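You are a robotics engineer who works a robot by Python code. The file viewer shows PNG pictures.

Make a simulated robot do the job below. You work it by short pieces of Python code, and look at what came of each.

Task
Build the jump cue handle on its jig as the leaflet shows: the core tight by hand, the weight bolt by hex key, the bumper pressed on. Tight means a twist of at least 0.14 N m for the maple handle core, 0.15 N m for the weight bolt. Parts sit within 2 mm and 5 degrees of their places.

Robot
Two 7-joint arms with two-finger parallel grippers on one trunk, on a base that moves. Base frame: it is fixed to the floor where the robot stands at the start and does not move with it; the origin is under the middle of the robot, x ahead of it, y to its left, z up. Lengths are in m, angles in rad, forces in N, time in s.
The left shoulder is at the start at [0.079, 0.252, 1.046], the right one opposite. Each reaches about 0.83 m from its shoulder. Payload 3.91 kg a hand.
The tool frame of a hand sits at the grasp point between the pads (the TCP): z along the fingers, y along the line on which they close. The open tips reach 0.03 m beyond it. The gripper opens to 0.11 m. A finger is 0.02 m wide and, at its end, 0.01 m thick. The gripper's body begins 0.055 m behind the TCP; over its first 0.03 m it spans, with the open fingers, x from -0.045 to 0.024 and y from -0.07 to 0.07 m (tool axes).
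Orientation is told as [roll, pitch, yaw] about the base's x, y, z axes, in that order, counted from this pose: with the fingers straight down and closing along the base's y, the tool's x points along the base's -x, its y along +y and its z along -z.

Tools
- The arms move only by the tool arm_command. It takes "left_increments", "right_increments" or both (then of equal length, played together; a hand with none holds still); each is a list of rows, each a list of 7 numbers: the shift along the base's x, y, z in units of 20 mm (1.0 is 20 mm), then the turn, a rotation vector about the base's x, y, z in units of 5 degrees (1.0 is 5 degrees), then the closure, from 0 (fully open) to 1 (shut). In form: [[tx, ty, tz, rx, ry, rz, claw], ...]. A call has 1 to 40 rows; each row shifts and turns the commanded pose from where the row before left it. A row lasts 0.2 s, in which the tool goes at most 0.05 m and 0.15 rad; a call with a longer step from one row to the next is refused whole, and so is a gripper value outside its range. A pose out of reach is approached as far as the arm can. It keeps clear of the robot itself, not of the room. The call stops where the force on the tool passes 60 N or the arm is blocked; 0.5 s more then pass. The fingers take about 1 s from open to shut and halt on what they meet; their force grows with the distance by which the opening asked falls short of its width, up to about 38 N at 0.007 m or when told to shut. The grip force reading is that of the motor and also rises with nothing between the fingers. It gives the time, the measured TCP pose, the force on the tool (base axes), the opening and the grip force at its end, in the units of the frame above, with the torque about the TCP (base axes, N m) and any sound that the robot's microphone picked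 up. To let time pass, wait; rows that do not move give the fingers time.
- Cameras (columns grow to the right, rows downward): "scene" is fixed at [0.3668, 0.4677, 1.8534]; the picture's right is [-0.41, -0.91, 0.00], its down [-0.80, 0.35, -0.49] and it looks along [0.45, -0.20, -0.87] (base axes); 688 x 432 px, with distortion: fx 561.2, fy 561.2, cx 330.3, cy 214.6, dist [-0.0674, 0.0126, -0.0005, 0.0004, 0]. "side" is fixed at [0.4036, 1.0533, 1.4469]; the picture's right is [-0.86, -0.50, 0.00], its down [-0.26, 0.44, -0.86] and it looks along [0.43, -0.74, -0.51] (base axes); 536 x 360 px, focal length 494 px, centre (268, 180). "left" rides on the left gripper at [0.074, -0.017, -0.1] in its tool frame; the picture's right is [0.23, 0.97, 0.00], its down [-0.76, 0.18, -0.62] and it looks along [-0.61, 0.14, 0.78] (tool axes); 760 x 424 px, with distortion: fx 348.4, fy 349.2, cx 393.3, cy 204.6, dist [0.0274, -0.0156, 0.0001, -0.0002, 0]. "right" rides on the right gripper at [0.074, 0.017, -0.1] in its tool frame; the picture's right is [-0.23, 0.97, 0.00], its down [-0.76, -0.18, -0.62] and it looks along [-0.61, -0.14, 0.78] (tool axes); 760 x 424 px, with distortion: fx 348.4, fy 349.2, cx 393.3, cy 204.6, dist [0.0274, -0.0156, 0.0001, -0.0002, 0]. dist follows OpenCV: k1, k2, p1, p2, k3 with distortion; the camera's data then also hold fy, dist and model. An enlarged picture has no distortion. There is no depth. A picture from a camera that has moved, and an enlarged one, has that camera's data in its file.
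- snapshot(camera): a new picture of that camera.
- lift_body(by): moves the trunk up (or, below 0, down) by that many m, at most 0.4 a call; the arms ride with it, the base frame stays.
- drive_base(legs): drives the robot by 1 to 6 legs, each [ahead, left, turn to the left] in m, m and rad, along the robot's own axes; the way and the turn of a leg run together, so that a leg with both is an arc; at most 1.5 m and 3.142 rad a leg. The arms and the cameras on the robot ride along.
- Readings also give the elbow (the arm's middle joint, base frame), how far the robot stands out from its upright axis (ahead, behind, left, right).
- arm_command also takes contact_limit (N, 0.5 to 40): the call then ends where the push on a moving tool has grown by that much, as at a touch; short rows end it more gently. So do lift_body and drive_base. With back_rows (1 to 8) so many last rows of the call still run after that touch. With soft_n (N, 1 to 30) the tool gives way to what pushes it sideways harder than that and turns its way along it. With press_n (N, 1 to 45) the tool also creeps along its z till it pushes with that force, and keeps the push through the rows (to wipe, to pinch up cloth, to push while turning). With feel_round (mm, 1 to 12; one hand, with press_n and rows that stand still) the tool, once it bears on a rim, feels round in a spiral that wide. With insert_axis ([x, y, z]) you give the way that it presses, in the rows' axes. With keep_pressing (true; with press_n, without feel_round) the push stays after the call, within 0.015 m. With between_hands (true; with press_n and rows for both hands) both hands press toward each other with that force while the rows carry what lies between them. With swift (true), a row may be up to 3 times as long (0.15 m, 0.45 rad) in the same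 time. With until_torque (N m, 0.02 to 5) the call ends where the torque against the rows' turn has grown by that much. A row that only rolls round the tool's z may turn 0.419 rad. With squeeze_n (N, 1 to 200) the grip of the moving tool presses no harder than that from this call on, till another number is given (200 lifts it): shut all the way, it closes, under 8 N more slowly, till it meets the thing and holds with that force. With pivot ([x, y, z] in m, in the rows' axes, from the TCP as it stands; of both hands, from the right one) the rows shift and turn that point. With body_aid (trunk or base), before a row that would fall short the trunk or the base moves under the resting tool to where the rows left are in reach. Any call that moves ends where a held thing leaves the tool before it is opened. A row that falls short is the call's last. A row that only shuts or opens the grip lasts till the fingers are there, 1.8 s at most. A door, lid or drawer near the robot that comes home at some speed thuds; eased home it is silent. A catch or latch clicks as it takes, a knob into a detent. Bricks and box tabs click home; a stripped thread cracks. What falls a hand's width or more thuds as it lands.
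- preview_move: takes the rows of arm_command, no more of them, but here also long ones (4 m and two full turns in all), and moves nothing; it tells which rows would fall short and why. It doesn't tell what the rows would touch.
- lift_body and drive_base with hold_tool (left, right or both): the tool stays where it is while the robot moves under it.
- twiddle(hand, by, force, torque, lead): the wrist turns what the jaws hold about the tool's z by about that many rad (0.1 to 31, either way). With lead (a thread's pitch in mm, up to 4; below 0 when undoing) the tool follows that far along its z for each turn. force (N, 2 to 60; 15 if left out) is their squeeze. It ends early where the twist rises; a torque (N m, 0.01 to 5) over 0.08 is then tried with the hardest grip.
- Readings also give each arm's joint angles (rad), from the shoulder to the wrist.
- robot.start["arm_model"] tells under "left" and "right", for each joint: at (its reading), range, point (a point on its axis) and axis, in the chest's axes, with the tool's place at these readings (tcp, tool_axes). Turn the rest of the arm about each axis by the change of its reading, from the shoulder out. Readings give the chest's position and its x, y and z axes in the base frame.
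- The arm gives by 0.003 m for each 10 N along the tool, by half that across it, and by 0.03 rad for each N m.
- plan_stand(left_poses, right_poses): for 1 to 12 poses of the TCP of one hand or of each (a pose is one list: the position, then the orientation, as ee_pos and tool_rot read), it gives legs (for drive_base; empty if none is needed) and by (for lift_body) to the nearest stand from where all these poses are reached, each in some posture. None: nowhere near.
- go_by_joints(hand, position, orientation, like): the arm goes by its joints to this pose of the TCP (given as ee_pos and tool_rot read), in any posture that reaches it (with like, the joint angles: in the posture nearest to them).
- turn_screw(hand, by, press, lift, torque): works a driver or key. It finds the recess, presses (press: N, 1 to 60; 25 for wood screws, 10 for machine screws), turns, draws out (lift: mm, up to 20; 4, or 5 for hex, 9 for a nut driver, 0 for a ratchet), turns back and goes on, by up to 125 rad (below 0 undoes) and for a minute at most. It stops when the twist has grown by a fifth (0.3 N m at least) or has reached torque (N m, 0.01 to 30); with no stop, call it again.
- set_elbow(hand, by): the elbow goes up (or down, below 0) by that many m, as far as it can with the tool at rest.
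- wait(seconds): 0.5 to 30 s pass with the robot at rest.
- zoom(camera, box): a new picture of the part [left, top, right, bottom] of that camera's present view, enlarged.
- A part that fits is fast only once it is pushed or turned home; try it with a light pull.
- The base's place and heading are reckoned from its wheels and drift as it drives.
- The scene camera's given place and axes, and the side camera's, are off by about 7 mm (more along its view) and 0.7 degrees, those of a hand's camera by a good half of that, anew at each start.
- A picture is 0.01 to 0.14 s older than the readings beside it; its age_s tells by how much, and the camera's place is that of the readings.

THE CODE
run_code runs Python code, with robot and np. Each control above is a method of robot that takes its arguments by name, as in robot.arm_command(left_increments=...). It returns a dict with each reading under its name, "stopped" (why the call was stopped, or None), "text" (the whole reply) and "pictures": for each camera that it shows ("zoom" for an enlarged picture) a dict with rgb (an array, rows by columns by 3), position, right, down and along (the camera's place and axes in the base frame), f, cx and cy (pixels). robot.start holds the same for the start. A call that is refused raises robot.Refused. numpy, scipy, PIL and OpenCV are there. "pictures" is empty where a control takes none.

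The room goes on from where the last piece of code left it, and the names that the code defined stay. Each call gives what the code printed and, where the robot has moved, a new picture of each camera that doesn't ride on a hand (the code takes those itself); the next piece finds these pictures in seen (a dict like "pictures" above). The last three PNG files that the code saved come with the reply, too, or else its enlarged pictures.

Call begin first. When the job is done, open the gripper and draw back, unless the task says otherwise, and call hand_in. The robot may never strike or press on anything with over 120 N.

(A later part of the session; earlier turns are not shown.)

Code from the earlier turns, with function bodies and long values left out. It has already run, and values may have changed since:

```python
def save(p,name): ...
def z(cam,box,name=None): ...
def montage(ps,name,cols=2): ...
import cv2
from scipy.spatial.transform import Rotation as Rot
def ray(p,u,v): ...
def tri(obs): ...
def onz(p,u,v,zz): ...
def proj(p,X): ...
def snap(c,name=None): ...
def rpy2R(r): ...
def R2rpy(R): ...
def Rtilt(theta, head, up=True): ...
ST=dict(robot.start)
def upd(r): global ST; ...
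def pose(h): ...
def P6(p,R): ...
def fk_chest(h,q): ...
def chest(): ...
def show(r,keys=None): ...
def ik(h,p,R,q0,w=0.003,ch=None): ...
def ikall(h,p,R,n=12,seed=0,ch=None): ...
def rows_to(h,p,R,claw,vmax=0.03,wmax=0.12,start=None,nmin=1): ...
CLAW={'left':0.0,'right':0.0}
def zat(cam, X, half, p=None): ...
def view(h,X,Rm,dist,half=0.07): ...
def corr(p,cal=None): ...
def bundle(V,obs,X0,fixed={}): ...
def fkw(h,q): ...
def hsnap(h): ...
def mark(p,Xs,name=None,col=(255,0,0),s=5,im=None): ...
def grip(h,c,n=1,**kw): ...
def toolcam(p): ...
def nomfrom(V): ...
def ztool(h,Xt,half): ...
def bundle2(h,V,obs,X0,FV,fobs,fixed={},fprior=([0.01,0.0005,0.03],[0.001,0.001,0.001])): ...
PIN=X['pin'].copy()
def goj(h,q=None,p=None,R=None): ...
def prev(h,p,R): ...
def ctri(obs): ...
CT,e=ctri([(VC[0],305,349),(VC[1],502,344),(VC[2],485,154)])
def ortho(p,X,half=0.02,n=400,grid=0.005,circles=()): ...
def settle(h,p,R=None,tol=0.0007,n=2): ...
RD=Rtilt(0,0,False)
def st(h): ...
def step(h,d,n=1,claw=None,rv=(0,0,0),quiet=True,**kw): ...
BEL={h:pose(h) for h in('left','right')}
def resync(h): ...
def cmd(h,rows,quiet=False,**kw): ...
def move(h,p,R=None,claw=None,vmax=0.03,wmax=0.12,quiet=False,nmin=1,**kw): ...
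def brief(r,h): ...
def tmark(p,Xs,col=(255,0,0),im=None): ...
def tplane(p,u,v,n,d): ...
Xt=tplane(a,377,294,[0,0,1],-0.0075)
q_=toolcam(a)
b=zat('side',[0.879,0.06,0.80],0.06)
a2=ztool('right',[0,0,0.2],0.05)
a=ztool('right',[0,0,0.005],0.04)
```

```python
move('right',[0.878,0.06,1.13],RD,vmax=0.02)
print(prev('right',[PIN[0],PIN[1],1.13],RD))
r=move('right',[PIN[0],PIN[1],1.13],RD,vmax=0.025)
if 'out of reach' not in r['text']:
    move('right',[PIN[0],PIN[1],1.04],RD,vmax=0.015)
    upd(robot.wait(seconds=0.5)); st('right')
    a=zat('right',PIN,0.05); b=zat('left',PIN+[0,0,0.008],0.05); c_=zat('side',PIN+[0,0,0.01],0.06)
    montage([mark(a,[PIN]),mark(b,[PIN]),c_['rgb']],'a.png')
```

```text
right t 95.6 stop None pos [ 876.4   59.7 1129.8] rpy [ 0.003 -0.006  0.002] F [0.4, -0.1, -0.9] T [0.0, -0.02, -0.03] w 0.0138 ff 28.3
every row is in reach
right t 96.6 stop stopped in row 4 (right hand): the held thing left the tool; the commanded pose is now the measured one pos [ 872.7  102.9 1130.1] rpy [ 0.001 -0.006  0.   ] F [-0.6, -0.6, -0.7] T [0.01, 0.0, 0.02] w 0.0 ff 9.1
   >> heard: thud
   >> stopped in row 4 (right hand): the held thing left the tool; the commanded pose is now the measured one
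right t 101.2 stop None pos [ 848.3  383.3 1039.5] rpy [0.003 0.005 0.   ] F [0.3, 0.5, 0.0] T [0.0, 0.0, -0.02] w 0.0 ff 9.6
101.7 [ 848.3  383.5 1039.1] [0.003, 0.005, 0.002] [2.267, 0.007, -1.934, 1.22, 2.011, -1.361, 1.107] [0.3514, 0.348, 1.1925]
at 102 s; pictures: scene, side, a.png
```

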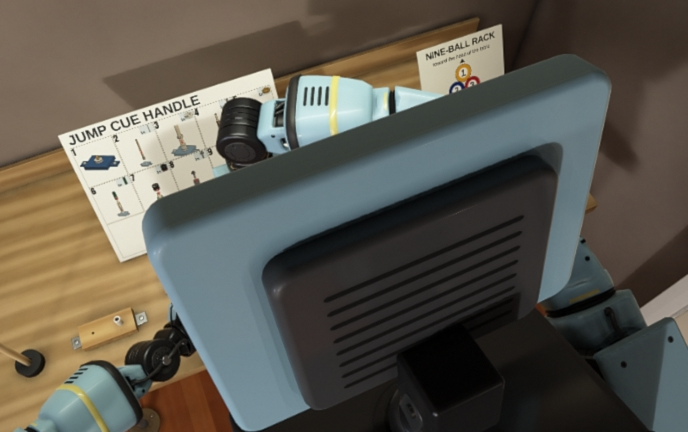

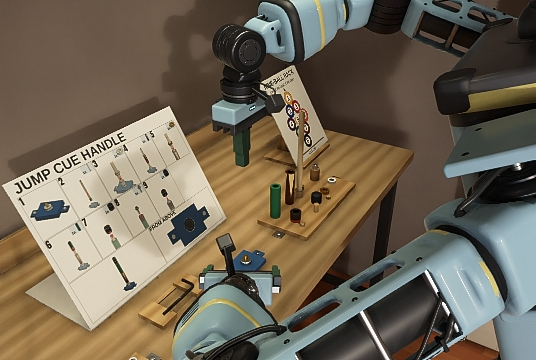

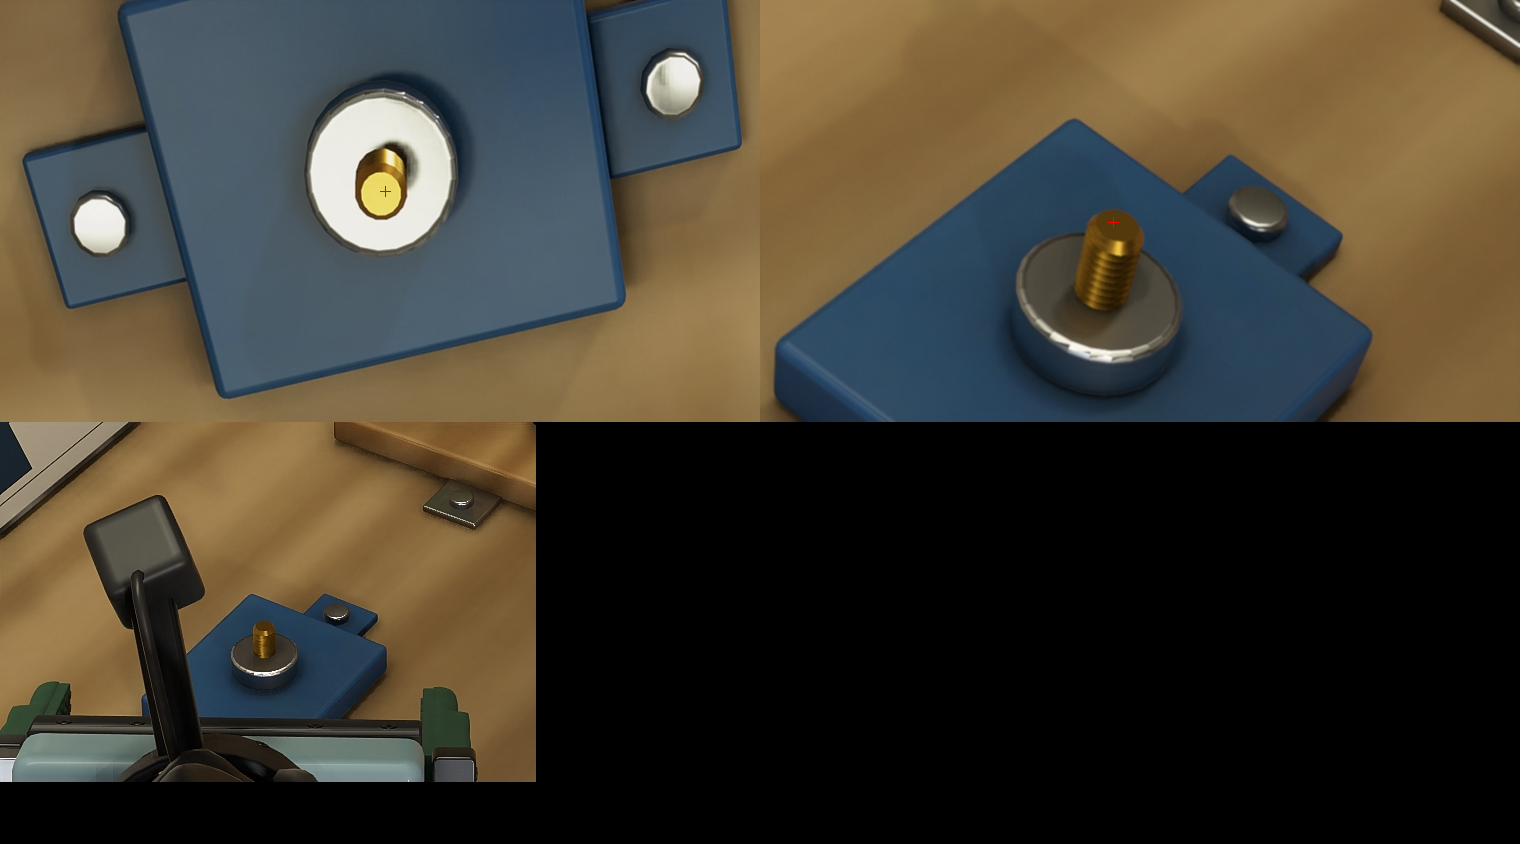

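```python
b=z('side',[250,90,360,240]); c_=z('side',[265,165,345,225]); pr=hsnap('right'); pl=hsnap('left')
montage([b,c_,pr,pl],'a.png')
```

```text
at 102 s; pictures: a.png
```

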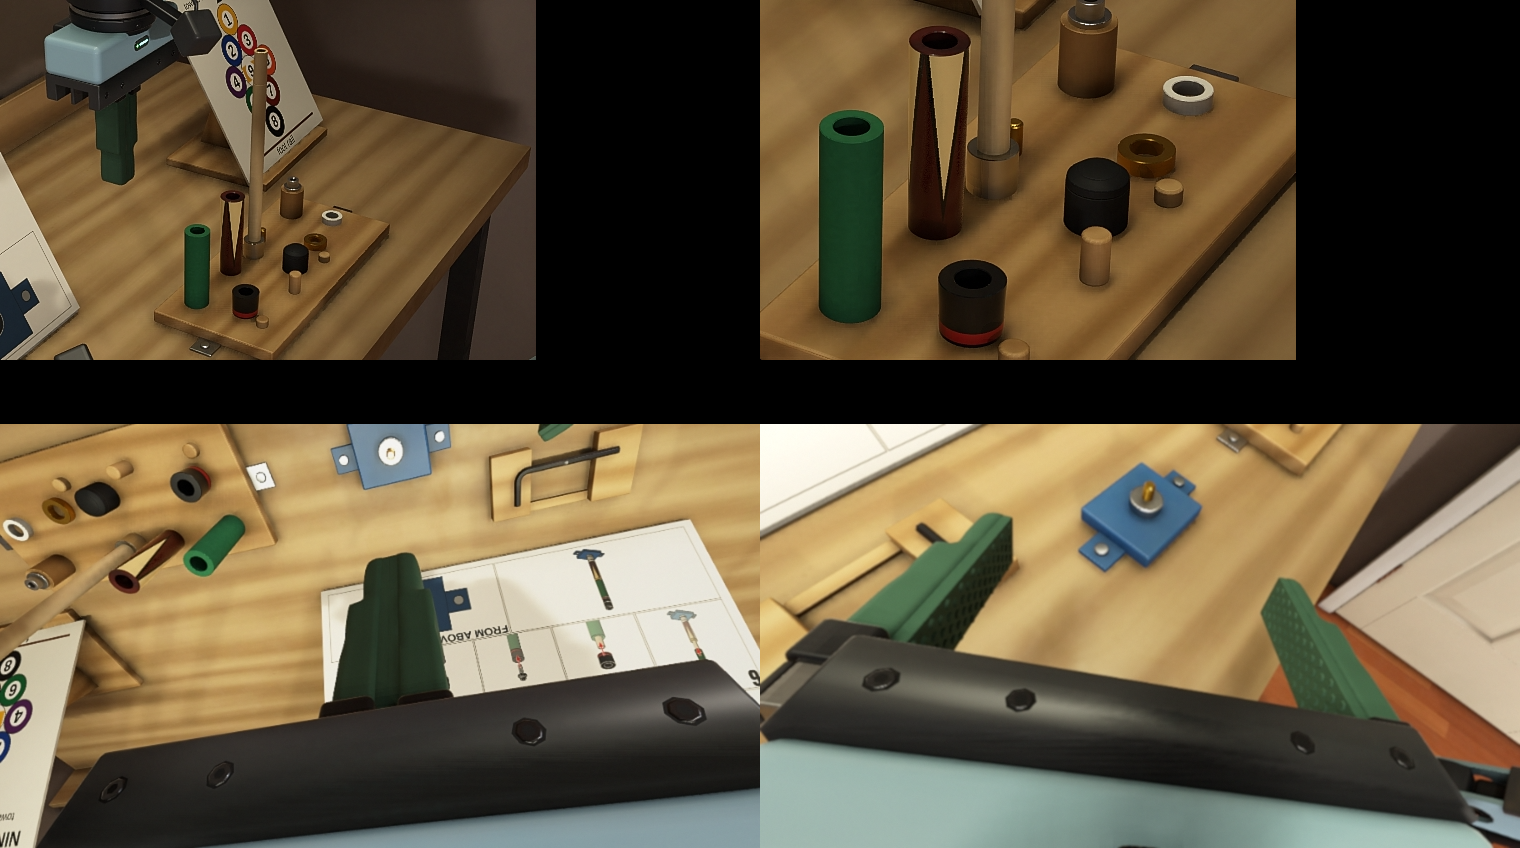

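```python
def must(r):
    if r['stopped'] or 'out of reach' in r['text']: raise RuntimeError('stopped: %s'%r['stopped'])
    return r
must(move('right',[0.86,0.30,1.10],RD,claw=0.5,quiet=True))
CT2=np.array([0.877,0.088,1.009]); VC=[];VB=[]
for hd in (-180,-90,0):
    must(move('right',CT2+[0,0,0.075],Rtilt(0,hd),vmax=0.02,wmax=0.14)); upd(robot.wait(seconds=0.5))
    p=hsnap('right'); VC.append(zat('right',CT2,0.03,p)); VB.append(zat('right',CT2-[0,0,0.22],0.06,p))
montage([mark(p,[CT2]) for p in VC],'a.png'); montage([mark(p,[CT2-[0,0,0.22]]) for p in VB],'b.png')
```

```text
right t 105.5 stop None pos [ 877.4   88.2 1082.8] rpy [0.005 0.003 0.002] F [-0.6, 0.7, -1.1] T [0.01, 0.03, -0.01] w 0.0552 ff 0.0
right t 108.7 stop None pos [ 875.9   88.5 1085.4] rpy [0.    0.    1.575] F [-0.5, -0.3, 0.7] T [-0.05, -0.01, -0.02] w 0.0552 ff 0.1
right t 112.1 stop None pos [ 876.9   89.4 1083.2] rpy [ 0.002 -0.002 -3.14 ] F [0.1, 1.0, 0.2] T [-0.03, -0.01, -0.02] w 0.0552 ff 0.0
at 113 s; pictures: scene, side, a.png, b.png
```

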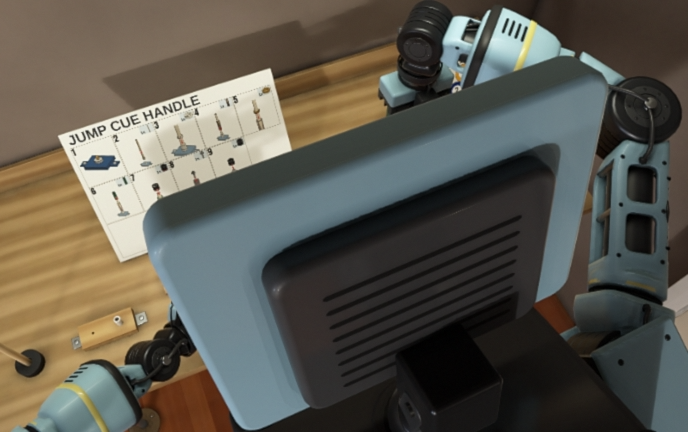

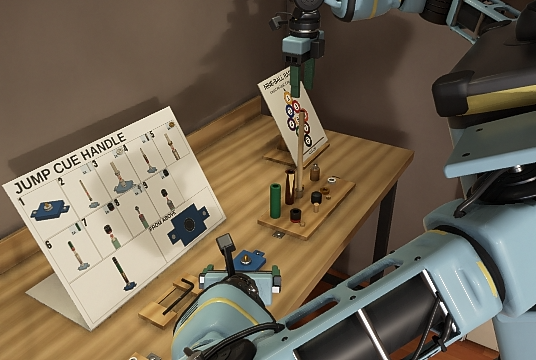

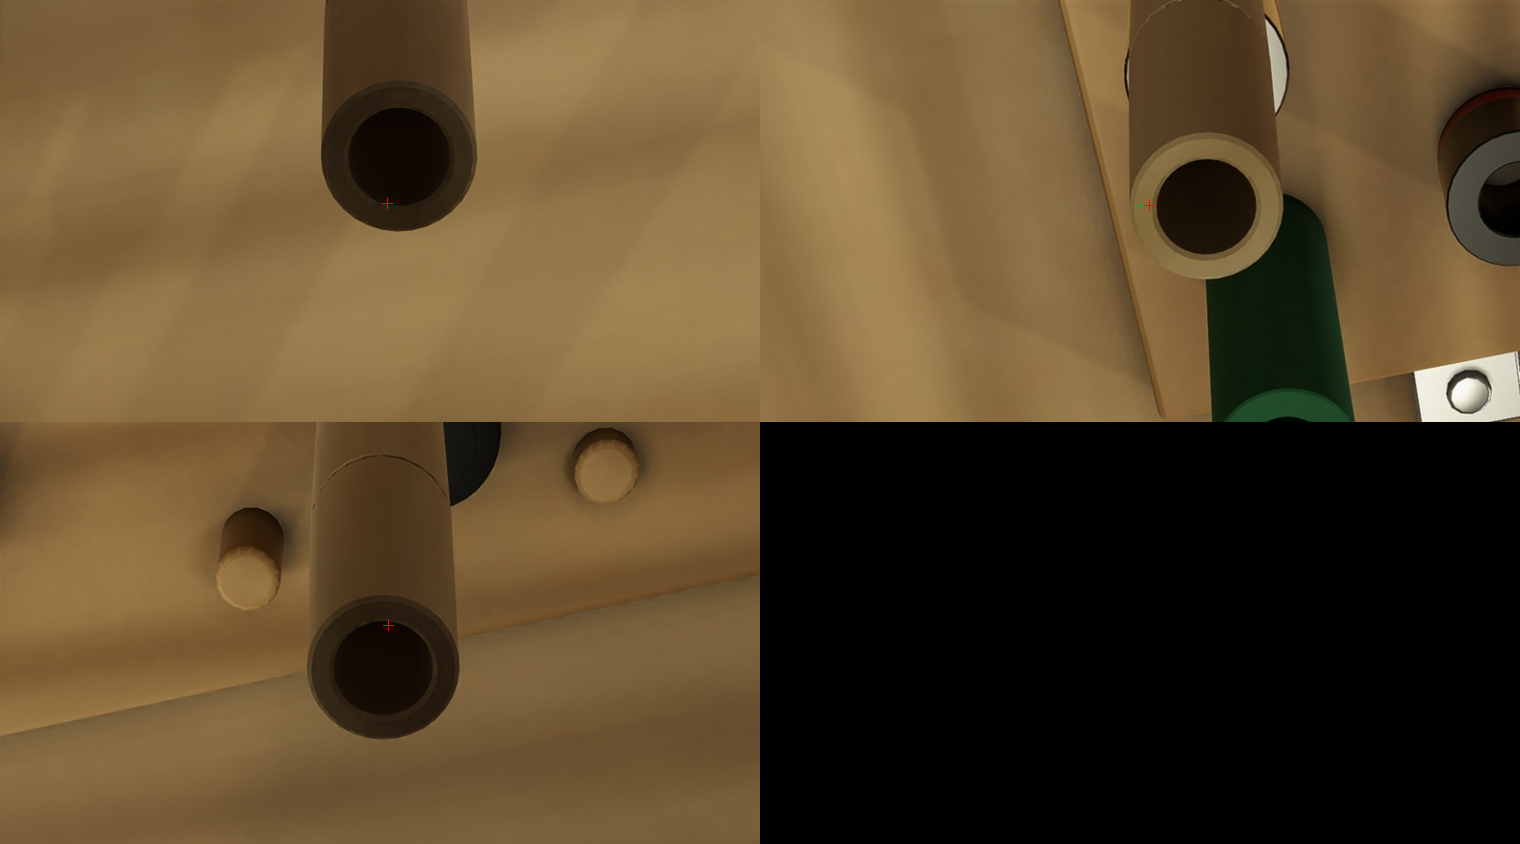

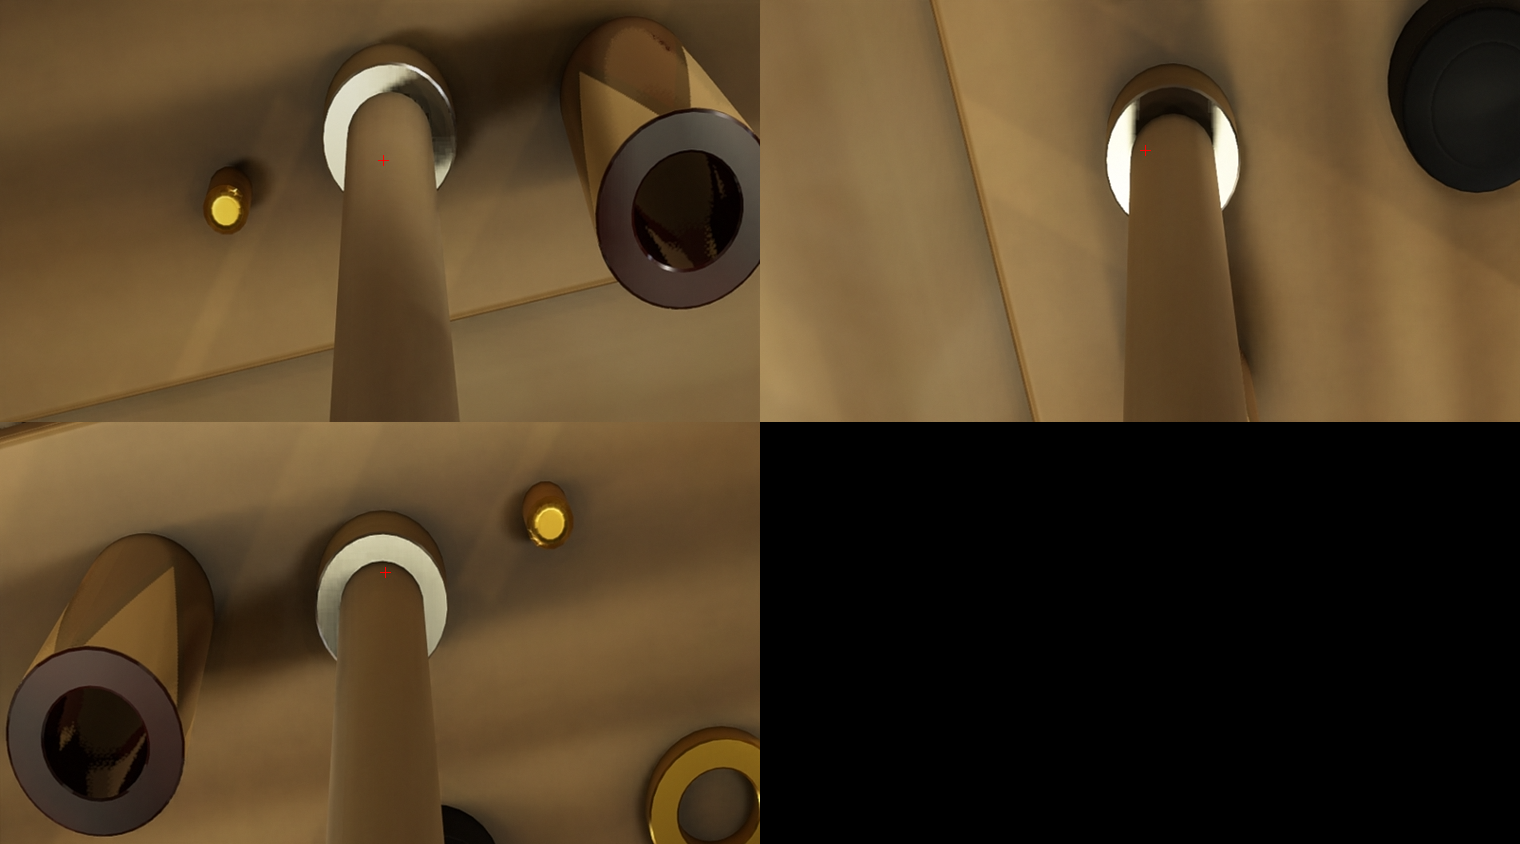

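```python
CT2,e=ctri([(VC[0],399,158),(VC[1],446,207),(VC[2],384,246)]); print(CT2,e)
print(ctri([(VB[0],390,137),(VB[1],413,160),(VB[2],382,182)]))
must(move('right',[CT2[0],CT2[1],1.07],RD@Rot.from_euler('z',-100,degrees=True).as_matrix(),wmax=0.14,quiet=True))
must(move('right',[CT2[0],CT2[1],1.06],RD,wmax=0.14,quiet=True))
must(move('right',[CT2[0],CT2[1],CT2[2]-0.033],RD,vmax=0.01))
upd(robot.wait(seconds=0.5)); st('right')
a=ztool('right',[0,0,-0.005],0.05); a2=ztool('right',[0,0,0.19],0.05)
montage([tmark(a,[[0,0,zz] for zz in(-0.033,0,0.03)]),tmark(a2,[[0,0,zz] for zz in(0.1,0.15,0.186)])],'a.png')
```

```text
[0.8729 0.0895 1.0086] [0.6, 0.64, 0.35]
(array([0.873 , 0.0898, 0.7928]), [0.42, 0.36, 0.39])
right t 120.1 stop None pos [872.7  90.3 975.5] rpy [ 0.002 -0.001  0.001] F [-0.2, -0.2, 0.2] T [0.02, 0.01, 0.03] w 0.0552 ff 0.1
120.6 [872.6  90.4 975.2] [0.002, -0.001, 0.001] [2.225, 0.693, -2.049, 1.541, 1.801, -1.281, 0.764] [0.3526, 0.3474, 1.1918]
at 121 s; pictures: scene, side, a.png
```

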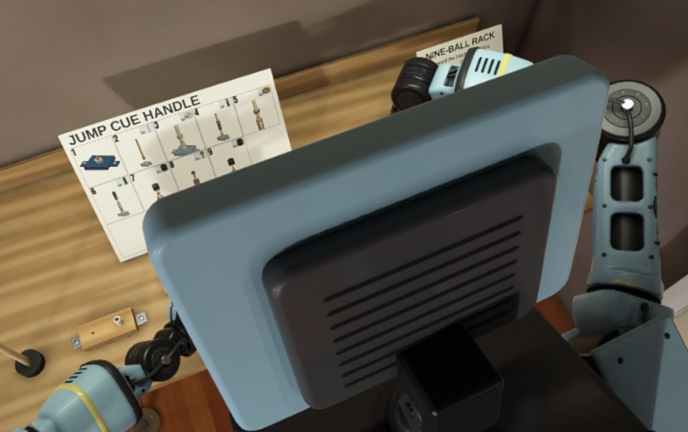

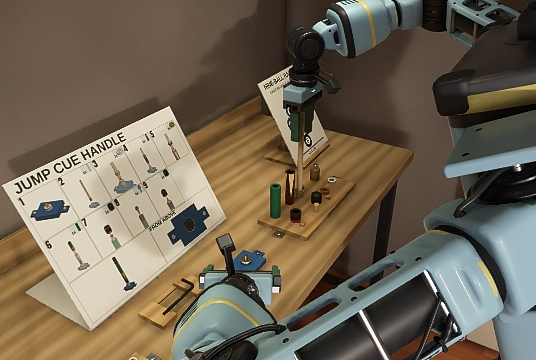

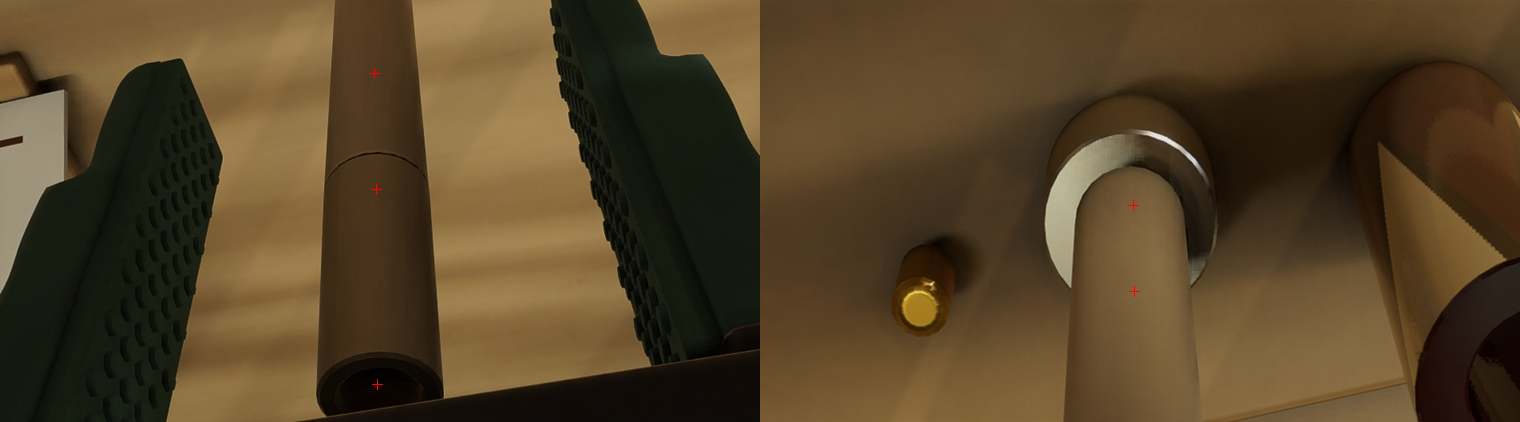

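```python
grip('right',0.8,1,quiet=True)
grip('right',1.0,2,squeeze_n=200)
z0=BEL['right'][0][2]
must(step('right',[0,0,0.010],4,quiet=False))
upd(robot.wait(seconds=1.0)); brief(ST,'right')
must(move('right',[0.925,CT2[1],z0+0.010],RD,vmax=0.006))
must(move('right',[0.925,0.29,z0+0.010],RD,vmax=0.008))
must(move('right',[0.90,0.31,z0+0.032],RD,vmax=0.008))
a=ztool('right',[0,0,-0.005],0.05); a2=ztool('right',[0,0,0.19],0.05)
montage([tmark(a,[[0,0,zz] for zz in(-0.033,0,0.03)]),tmark(a2,[[0,0,zz] for zz in(0.1,0.15,0.186)])],'a.png')
```

```text
right t 122.6 stop None pos [872.6  90.4 975.3] rpy [ 0.    -0.001  0.001] F [0.11, 0.28, -0.08] T [-0.03, 0.02, 0.02] w 0.0131 ff 38.2
right t 123.7 stop None pos [872.6  88.2 985. ] rpy [ 0.    -0.001  0.001] F [0.2, -0.5, -0.7] T [-0.01, 0.0, 0.0] w 0.0131 ff 37.9
right t 124.7 stop None pos [872.7  88.2 985. ] rpy [ 0.002 -0.001  0.001] F [0.01, 0.1, -0.56] T [0.0, 0.0, 0.03] w 0.0131 ff 37.7
right t 126.8 stop None pos [924.7  91.7 987. ] rpy [ 0.002 -0.001  0.001] F [-0.3, 0.0, -0.1] T [0.03, 0.01, 0.0] w 0.0131 ff 37.9
right t 132.4 stop None pos [924.9 290.2 984.6] rpy [ 0.002 -0.001  0.001] F [1.1, 0.0, -0.7] T [-0.01, 0.0, 0.01] w 0.0131 ff 38.1
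right t 133.7 stop None pos [ 899.2  310.4 1008.6] rpy [ 0.    -0.001  0.001] F [0.0, 0.9, -0.1] T [0.01, 0.03, -0.01] w 0.0131 ff 37.8
at 134 s; pictures: scene, side, a.png
```

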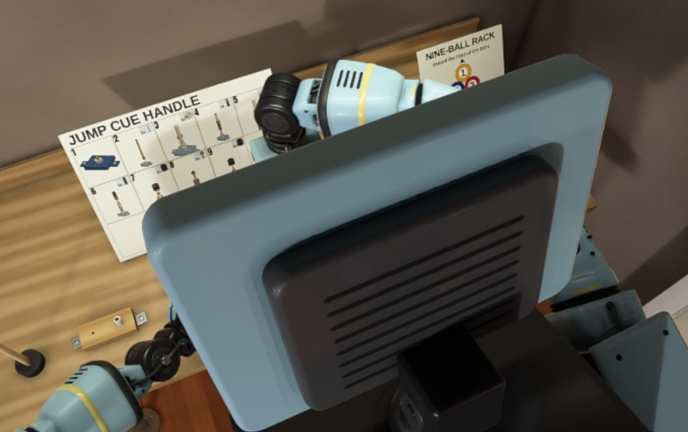

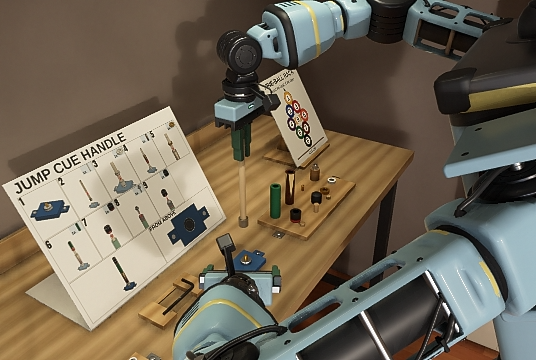

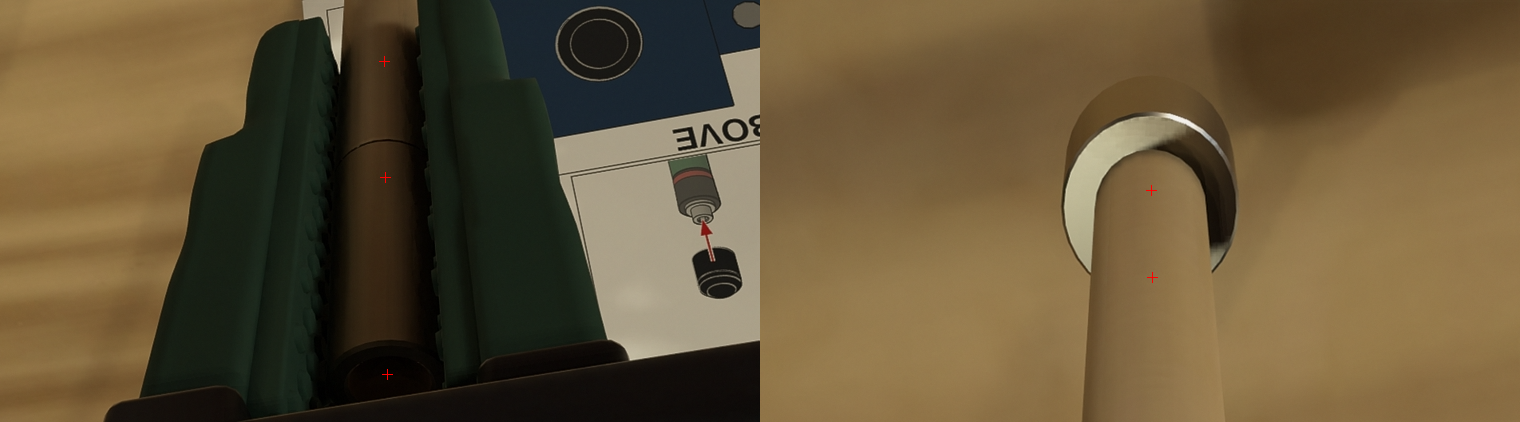

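```python
must(move('right',[PIN[0],PIN[1],1.008],RD,vmax=0.008))
must(move('right',[PIN[0],PIN[1],1.001],RD,vmax=0.004))
upd(robot.wait(seconds=0.5)); st('right')
def circ(X,r,n=36,axis=None):
    a=np.linspace(0,2*np.pi,n,endpoint=False); return [np.array(X)+r*np.array([np.cos(t),np.sin(t),0]) for t in a]
def dots(p,Xs,col=(0,255,255),im=None):
    if im is None: im=np.ascontiguousarray(np.asarray(p['rgb']).astype('uint8')).copy()
    q=corr(p)
    for X_ in Xs:
        u,v=proj(q,X_)
        if abs(u)<5000 and abs(v)<5000: cv2.circle(im,(int(round(u)),int(round(v))),1,col,-1)
    return im
a=zat('right',PIN,0.04); b=zat('left',PIN+[0,0,0.005],0.05); c_=zat('side',PIN+[0,0,0.01],0.04)
cs=circ([PIN[0],PIN[1],0.798],0.0105)+circ([PIN[0],PIN[1],0.816],0.0105)+circ([PIN[0],PIN[1],0.779],0.012)
montage([dots(a,cs),dots(b,cs),c_['rgb']],'a.png')
```

```text
right t 136.3 stop None pos [ 847.7  380.7 1007.5] rpy [ 0.    -0.002  0.001] F [-0.7, -0.1, -1.4] T [0.04, 0.0, 0.01] w 0.0131 ff 38.0
right t 137.0 stop None pos [ 850.3  381.  1001.2] rpy [ 0.002 -0.002  0.001] F [0.5, -0.7, -1.4] T [-0.03, -0.02, 0.0] w 0.0131 ff 38.2
137.5 [ 850.3  380.9 1001. ] [0.002, -0.001, 0.001] [2.208, 0.016, -1.944, 1.243, 1.944, -1.316, 1.133] [0.3529, 0.3492, 1.1915]
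at 138 s; pictures: scene, side, a.png
```

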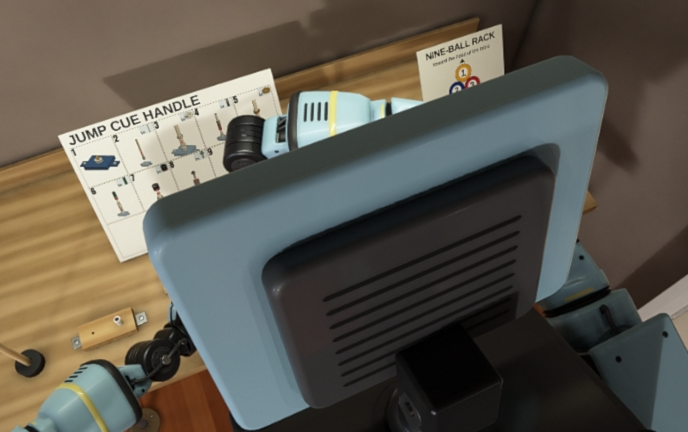

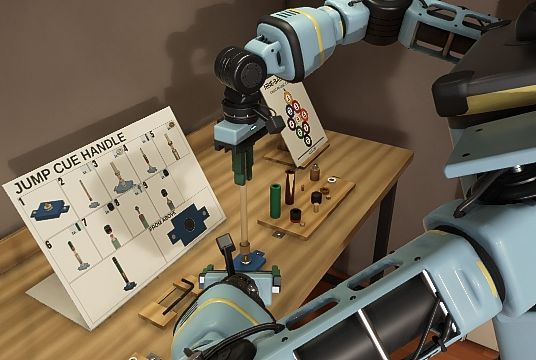

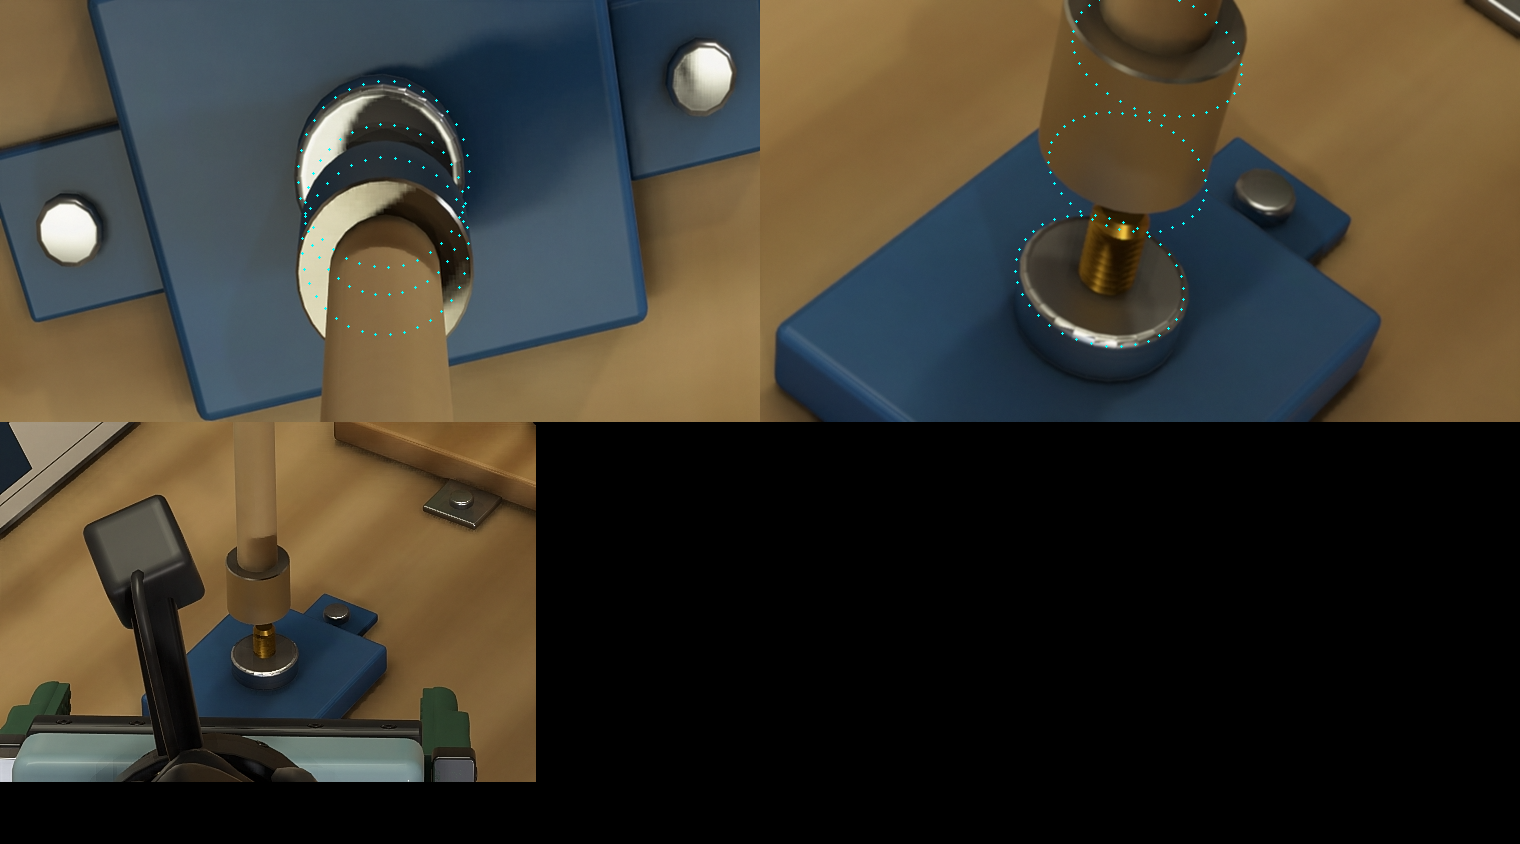

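```python
step('right',[-0.0006,-0.0002,-0.004],2)
r=step('right',[0,0,-0.014],14,quiet=False,contact_limit=3)
upd(robot.wait(seconds=0.7)); brief(ST,'right')
def lookpin():
    a=zat('right',PIN,0.04); b=zat('left',PIN+[0,0,0.0],0.04); c_=zat('side',PIN+[0,0,0.0],0.04)
    montage([a,b,c_],'a.png'); return a,b,c_
a,b,c_=lookpin()
```

```text
right t 141.1 stop stopped in row 12 (right hand): the force on the tool changed by as much as was asked; the commanded pose now lies on the row's line, as far along as the tool got pos [848.2 380.4 987.1] rpy [0.    0.001 0.001] F [-0.1, 0.0, -0.5] T [-0.04, 0.06, 0.0] w 0.0131 ff 37.9
   >> stopped in row 12 (right hand): the force on the tool changed by as much as was asked; the commanded pose now lies on the row's line, as far along as the tool got
right t 141.8 stop None pos [848.2 380.4 987.1] rpy [0.    0.001 0.001] F [-0.24, -0.56, -0.11] T [-0.08, 0.05, 0.01] w 0.0131 ff 37.6
at 142 s; pictures: scene, side, a.png
```

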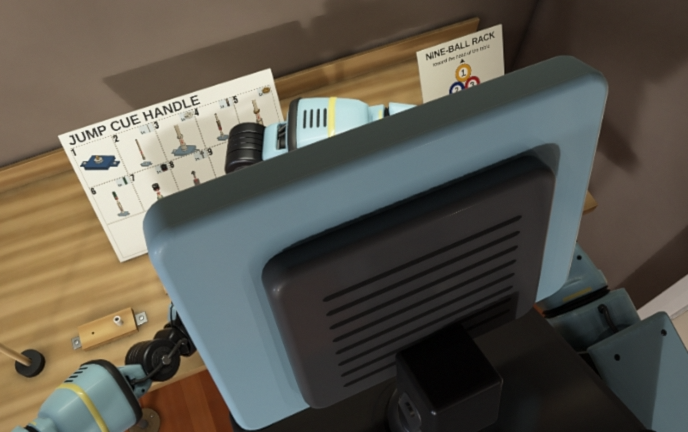

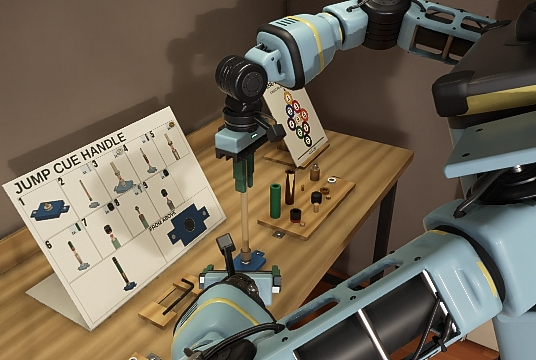

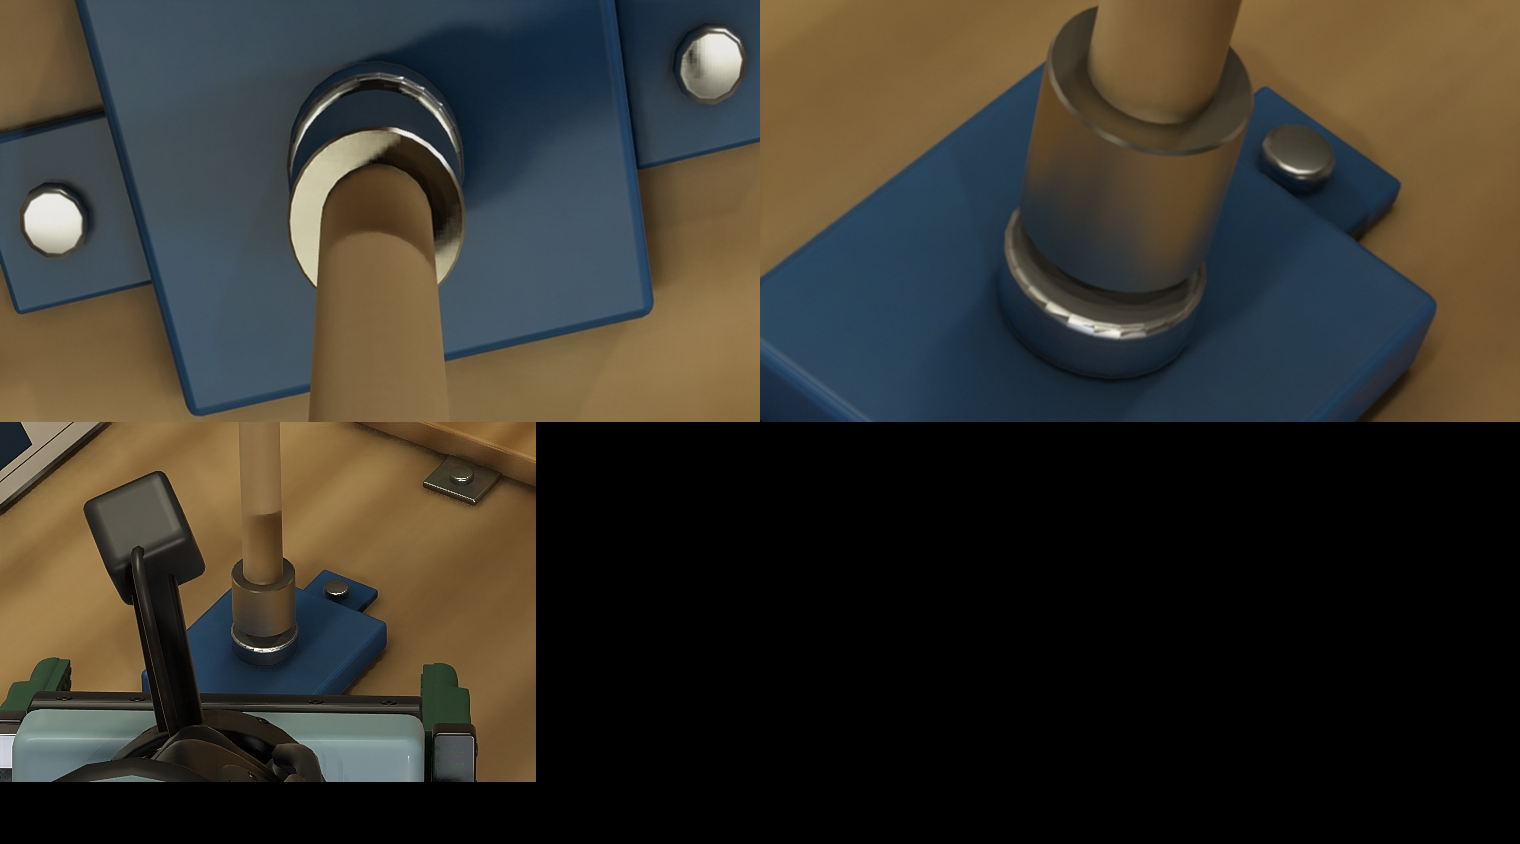

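```python
rows=[[0,0,0,0,0,-1.6,1.0]]*12
r=cmd('right',rows,press_n=3,until_torque=0.12)
print(r['text'])
a,b,c_=lookpin()
```

```text
right t 144.6 stop None pos [849.1 380.5 985.6] rpy [ 0.001  0.002 -1.677] F [1.3, 3.1, 2.7] T [-0.01, 0.05, -0.01] w 0.0131 ff 38.1
t: 144.6
left_ee_pos: [0.7848, 0.4912, 0.849]
left_tool_rot: [-0.012, 1.131, 2.08]
left_force: [0.9, 0.2, -0.2]
left_ft_torque: [0.02, -0.01, 0.01]
left_width: 0.1097
left_finger_force: 0.1
left_joint angles: [1.463, 0.995, -1.782, 1.922, -1.208, -0.035, -0.867]
left_elbow: [0.5506, 0.8621, 1.0786]
right_ee_pos: [0.8491, 0.3805, 0.9856]
right_tool_rot: [0.001, 0.002, -1.677]
right_force: [1.3, 3.1, 2.7]
right_ft_torque: [-0.01, 0.05, -0.01]
right_width: 0.0131
right_finger_force: 38.1
right_joint angles: [2.231, -0.009, -2.032, 1.246, 2.004, -1.243, 2.796]
right_elbow: [0.6933, 0.129, 1.2612]
right joints allow a turn about the tool's z of: [0.349, -5.76]
trunk travel left (down, up): [-0.442, 0.072]
robot x, y, heading: [0.3221, 0.3468, 0.005]
stands out: [0.586, 0.28, 0.587, 0.316]
chest position: [0.3529, 0.3496, 1.1915]
chest axes: [[0.9284, 0.0013, -0.3716], [-0.0015, 1.0, -0.0003], [0.3716, 0.0009, 0.9284]]
at 145 s; pictures: scene, side, a.png
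```

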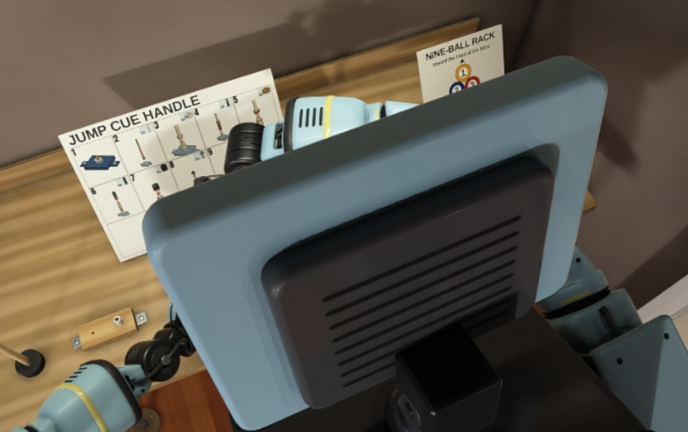

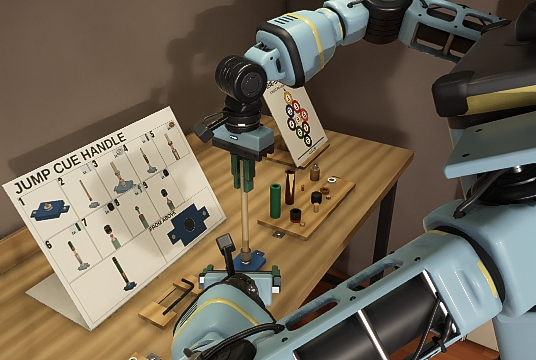

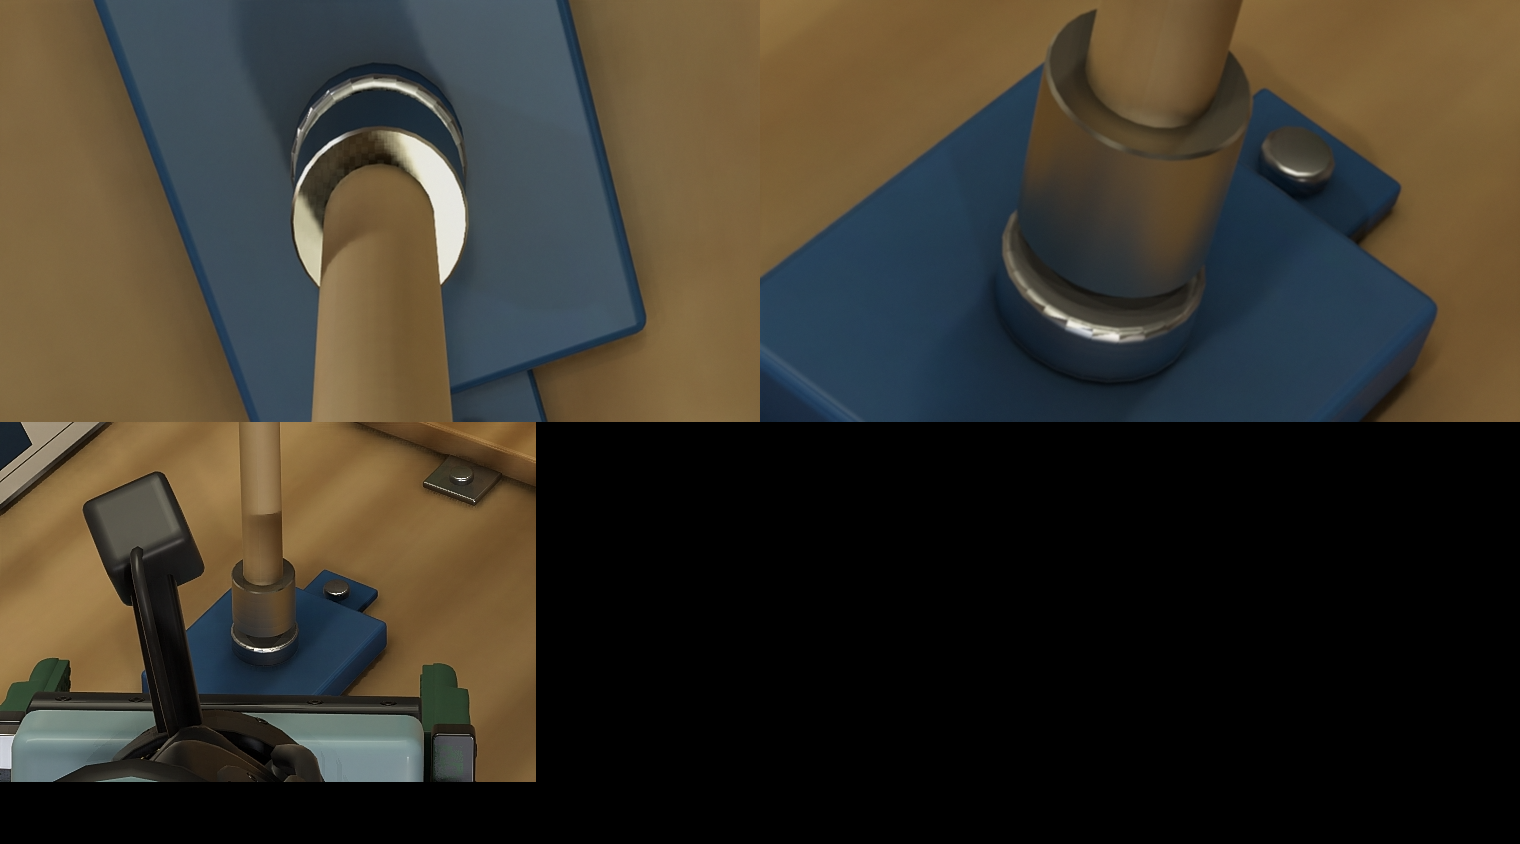

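```python
grip('right',0.78,2)
a=ztool('right',[0,0,-0.005],0.05); a2=ztool('right',[0,0,0.19],0.05)
montage([tmark(a,[[0,0,zz] for zz in(-0.033,0,0.03)]),tmark(a2,[[0,0,zz] for zz in(0.1,0.15,0.186)])],'a.png')
```

```text
right t 145.8 stop None pos [849.2 380.6 985.6] rpy [ 0.001  0.001 -1.677] F [0.0, 0.18, 0.03] T [-0.01, -0.01, -0.01] w 0.024 ff 0.0
at 146 s; pictures: scene, side, a.png
```

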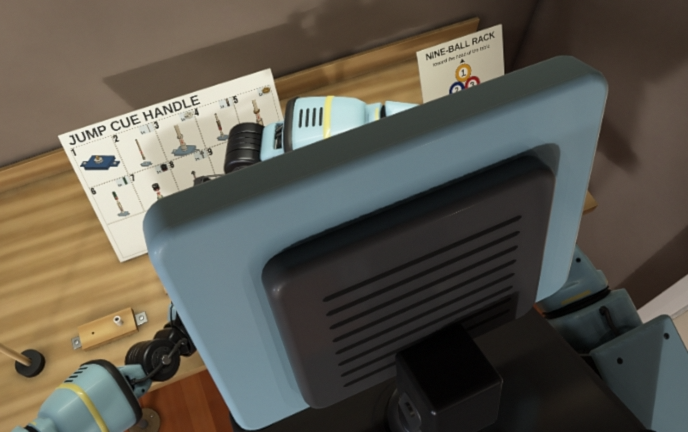

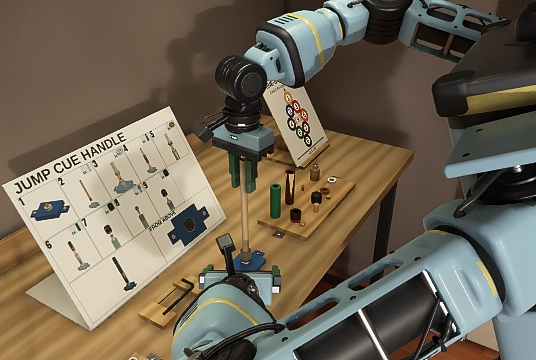

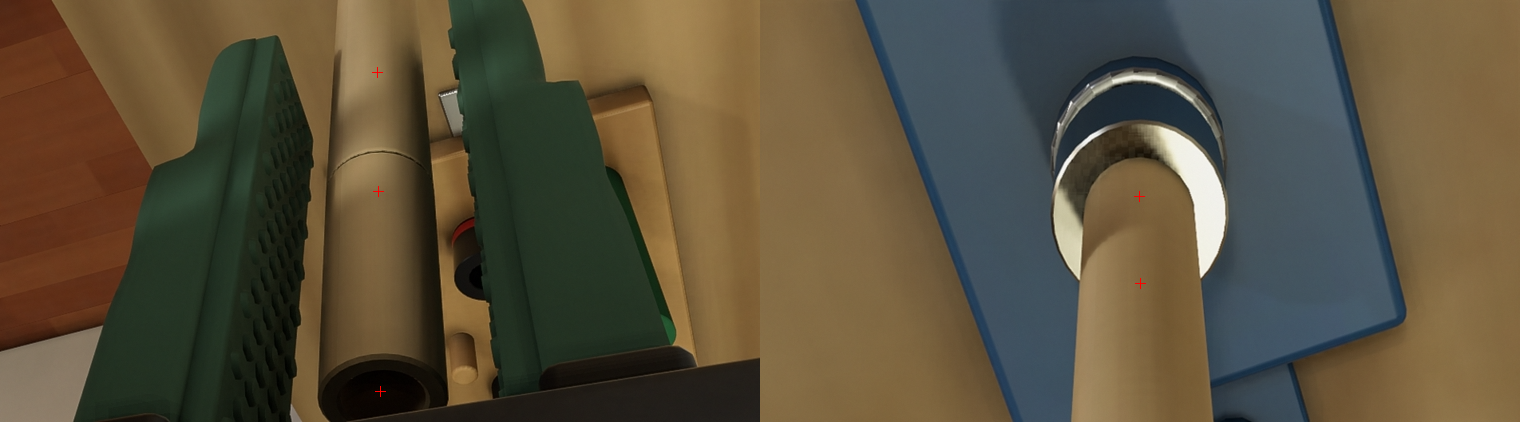

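```python
b0=z('left',[320,20,450,92])
def tw(h,**kw):
    r=upd(robot.twiddle(hand=h,**kw)); resync(h); CLAW[h]=float(1-ST[h+'_width']/0.11); brief(r,h); print(ST[h+'_joint angles']); return r
r=tw('right',by=6.28,force=20,torque=0.08,lead=1.4)
b1=z('left',[320,20,450,92])
montage([b0,b1],'a.png')
```

```text
right t 169.9 stop None pos [848.8 380.5 984. ] rpy [-0.001 -0.002 -1.674] F [0.47, -0.4, 0.46] T [-0.01, 0.0, 0.01] w 0.0223 ff 0.0
   >> fingers rolled: 6.283
   >> strokes: 3
[1.604, -0.033, -1.044, 1.243, 1.033, -1.929, 2.756]
at 170 s; pictures: scene, side, a.png
```

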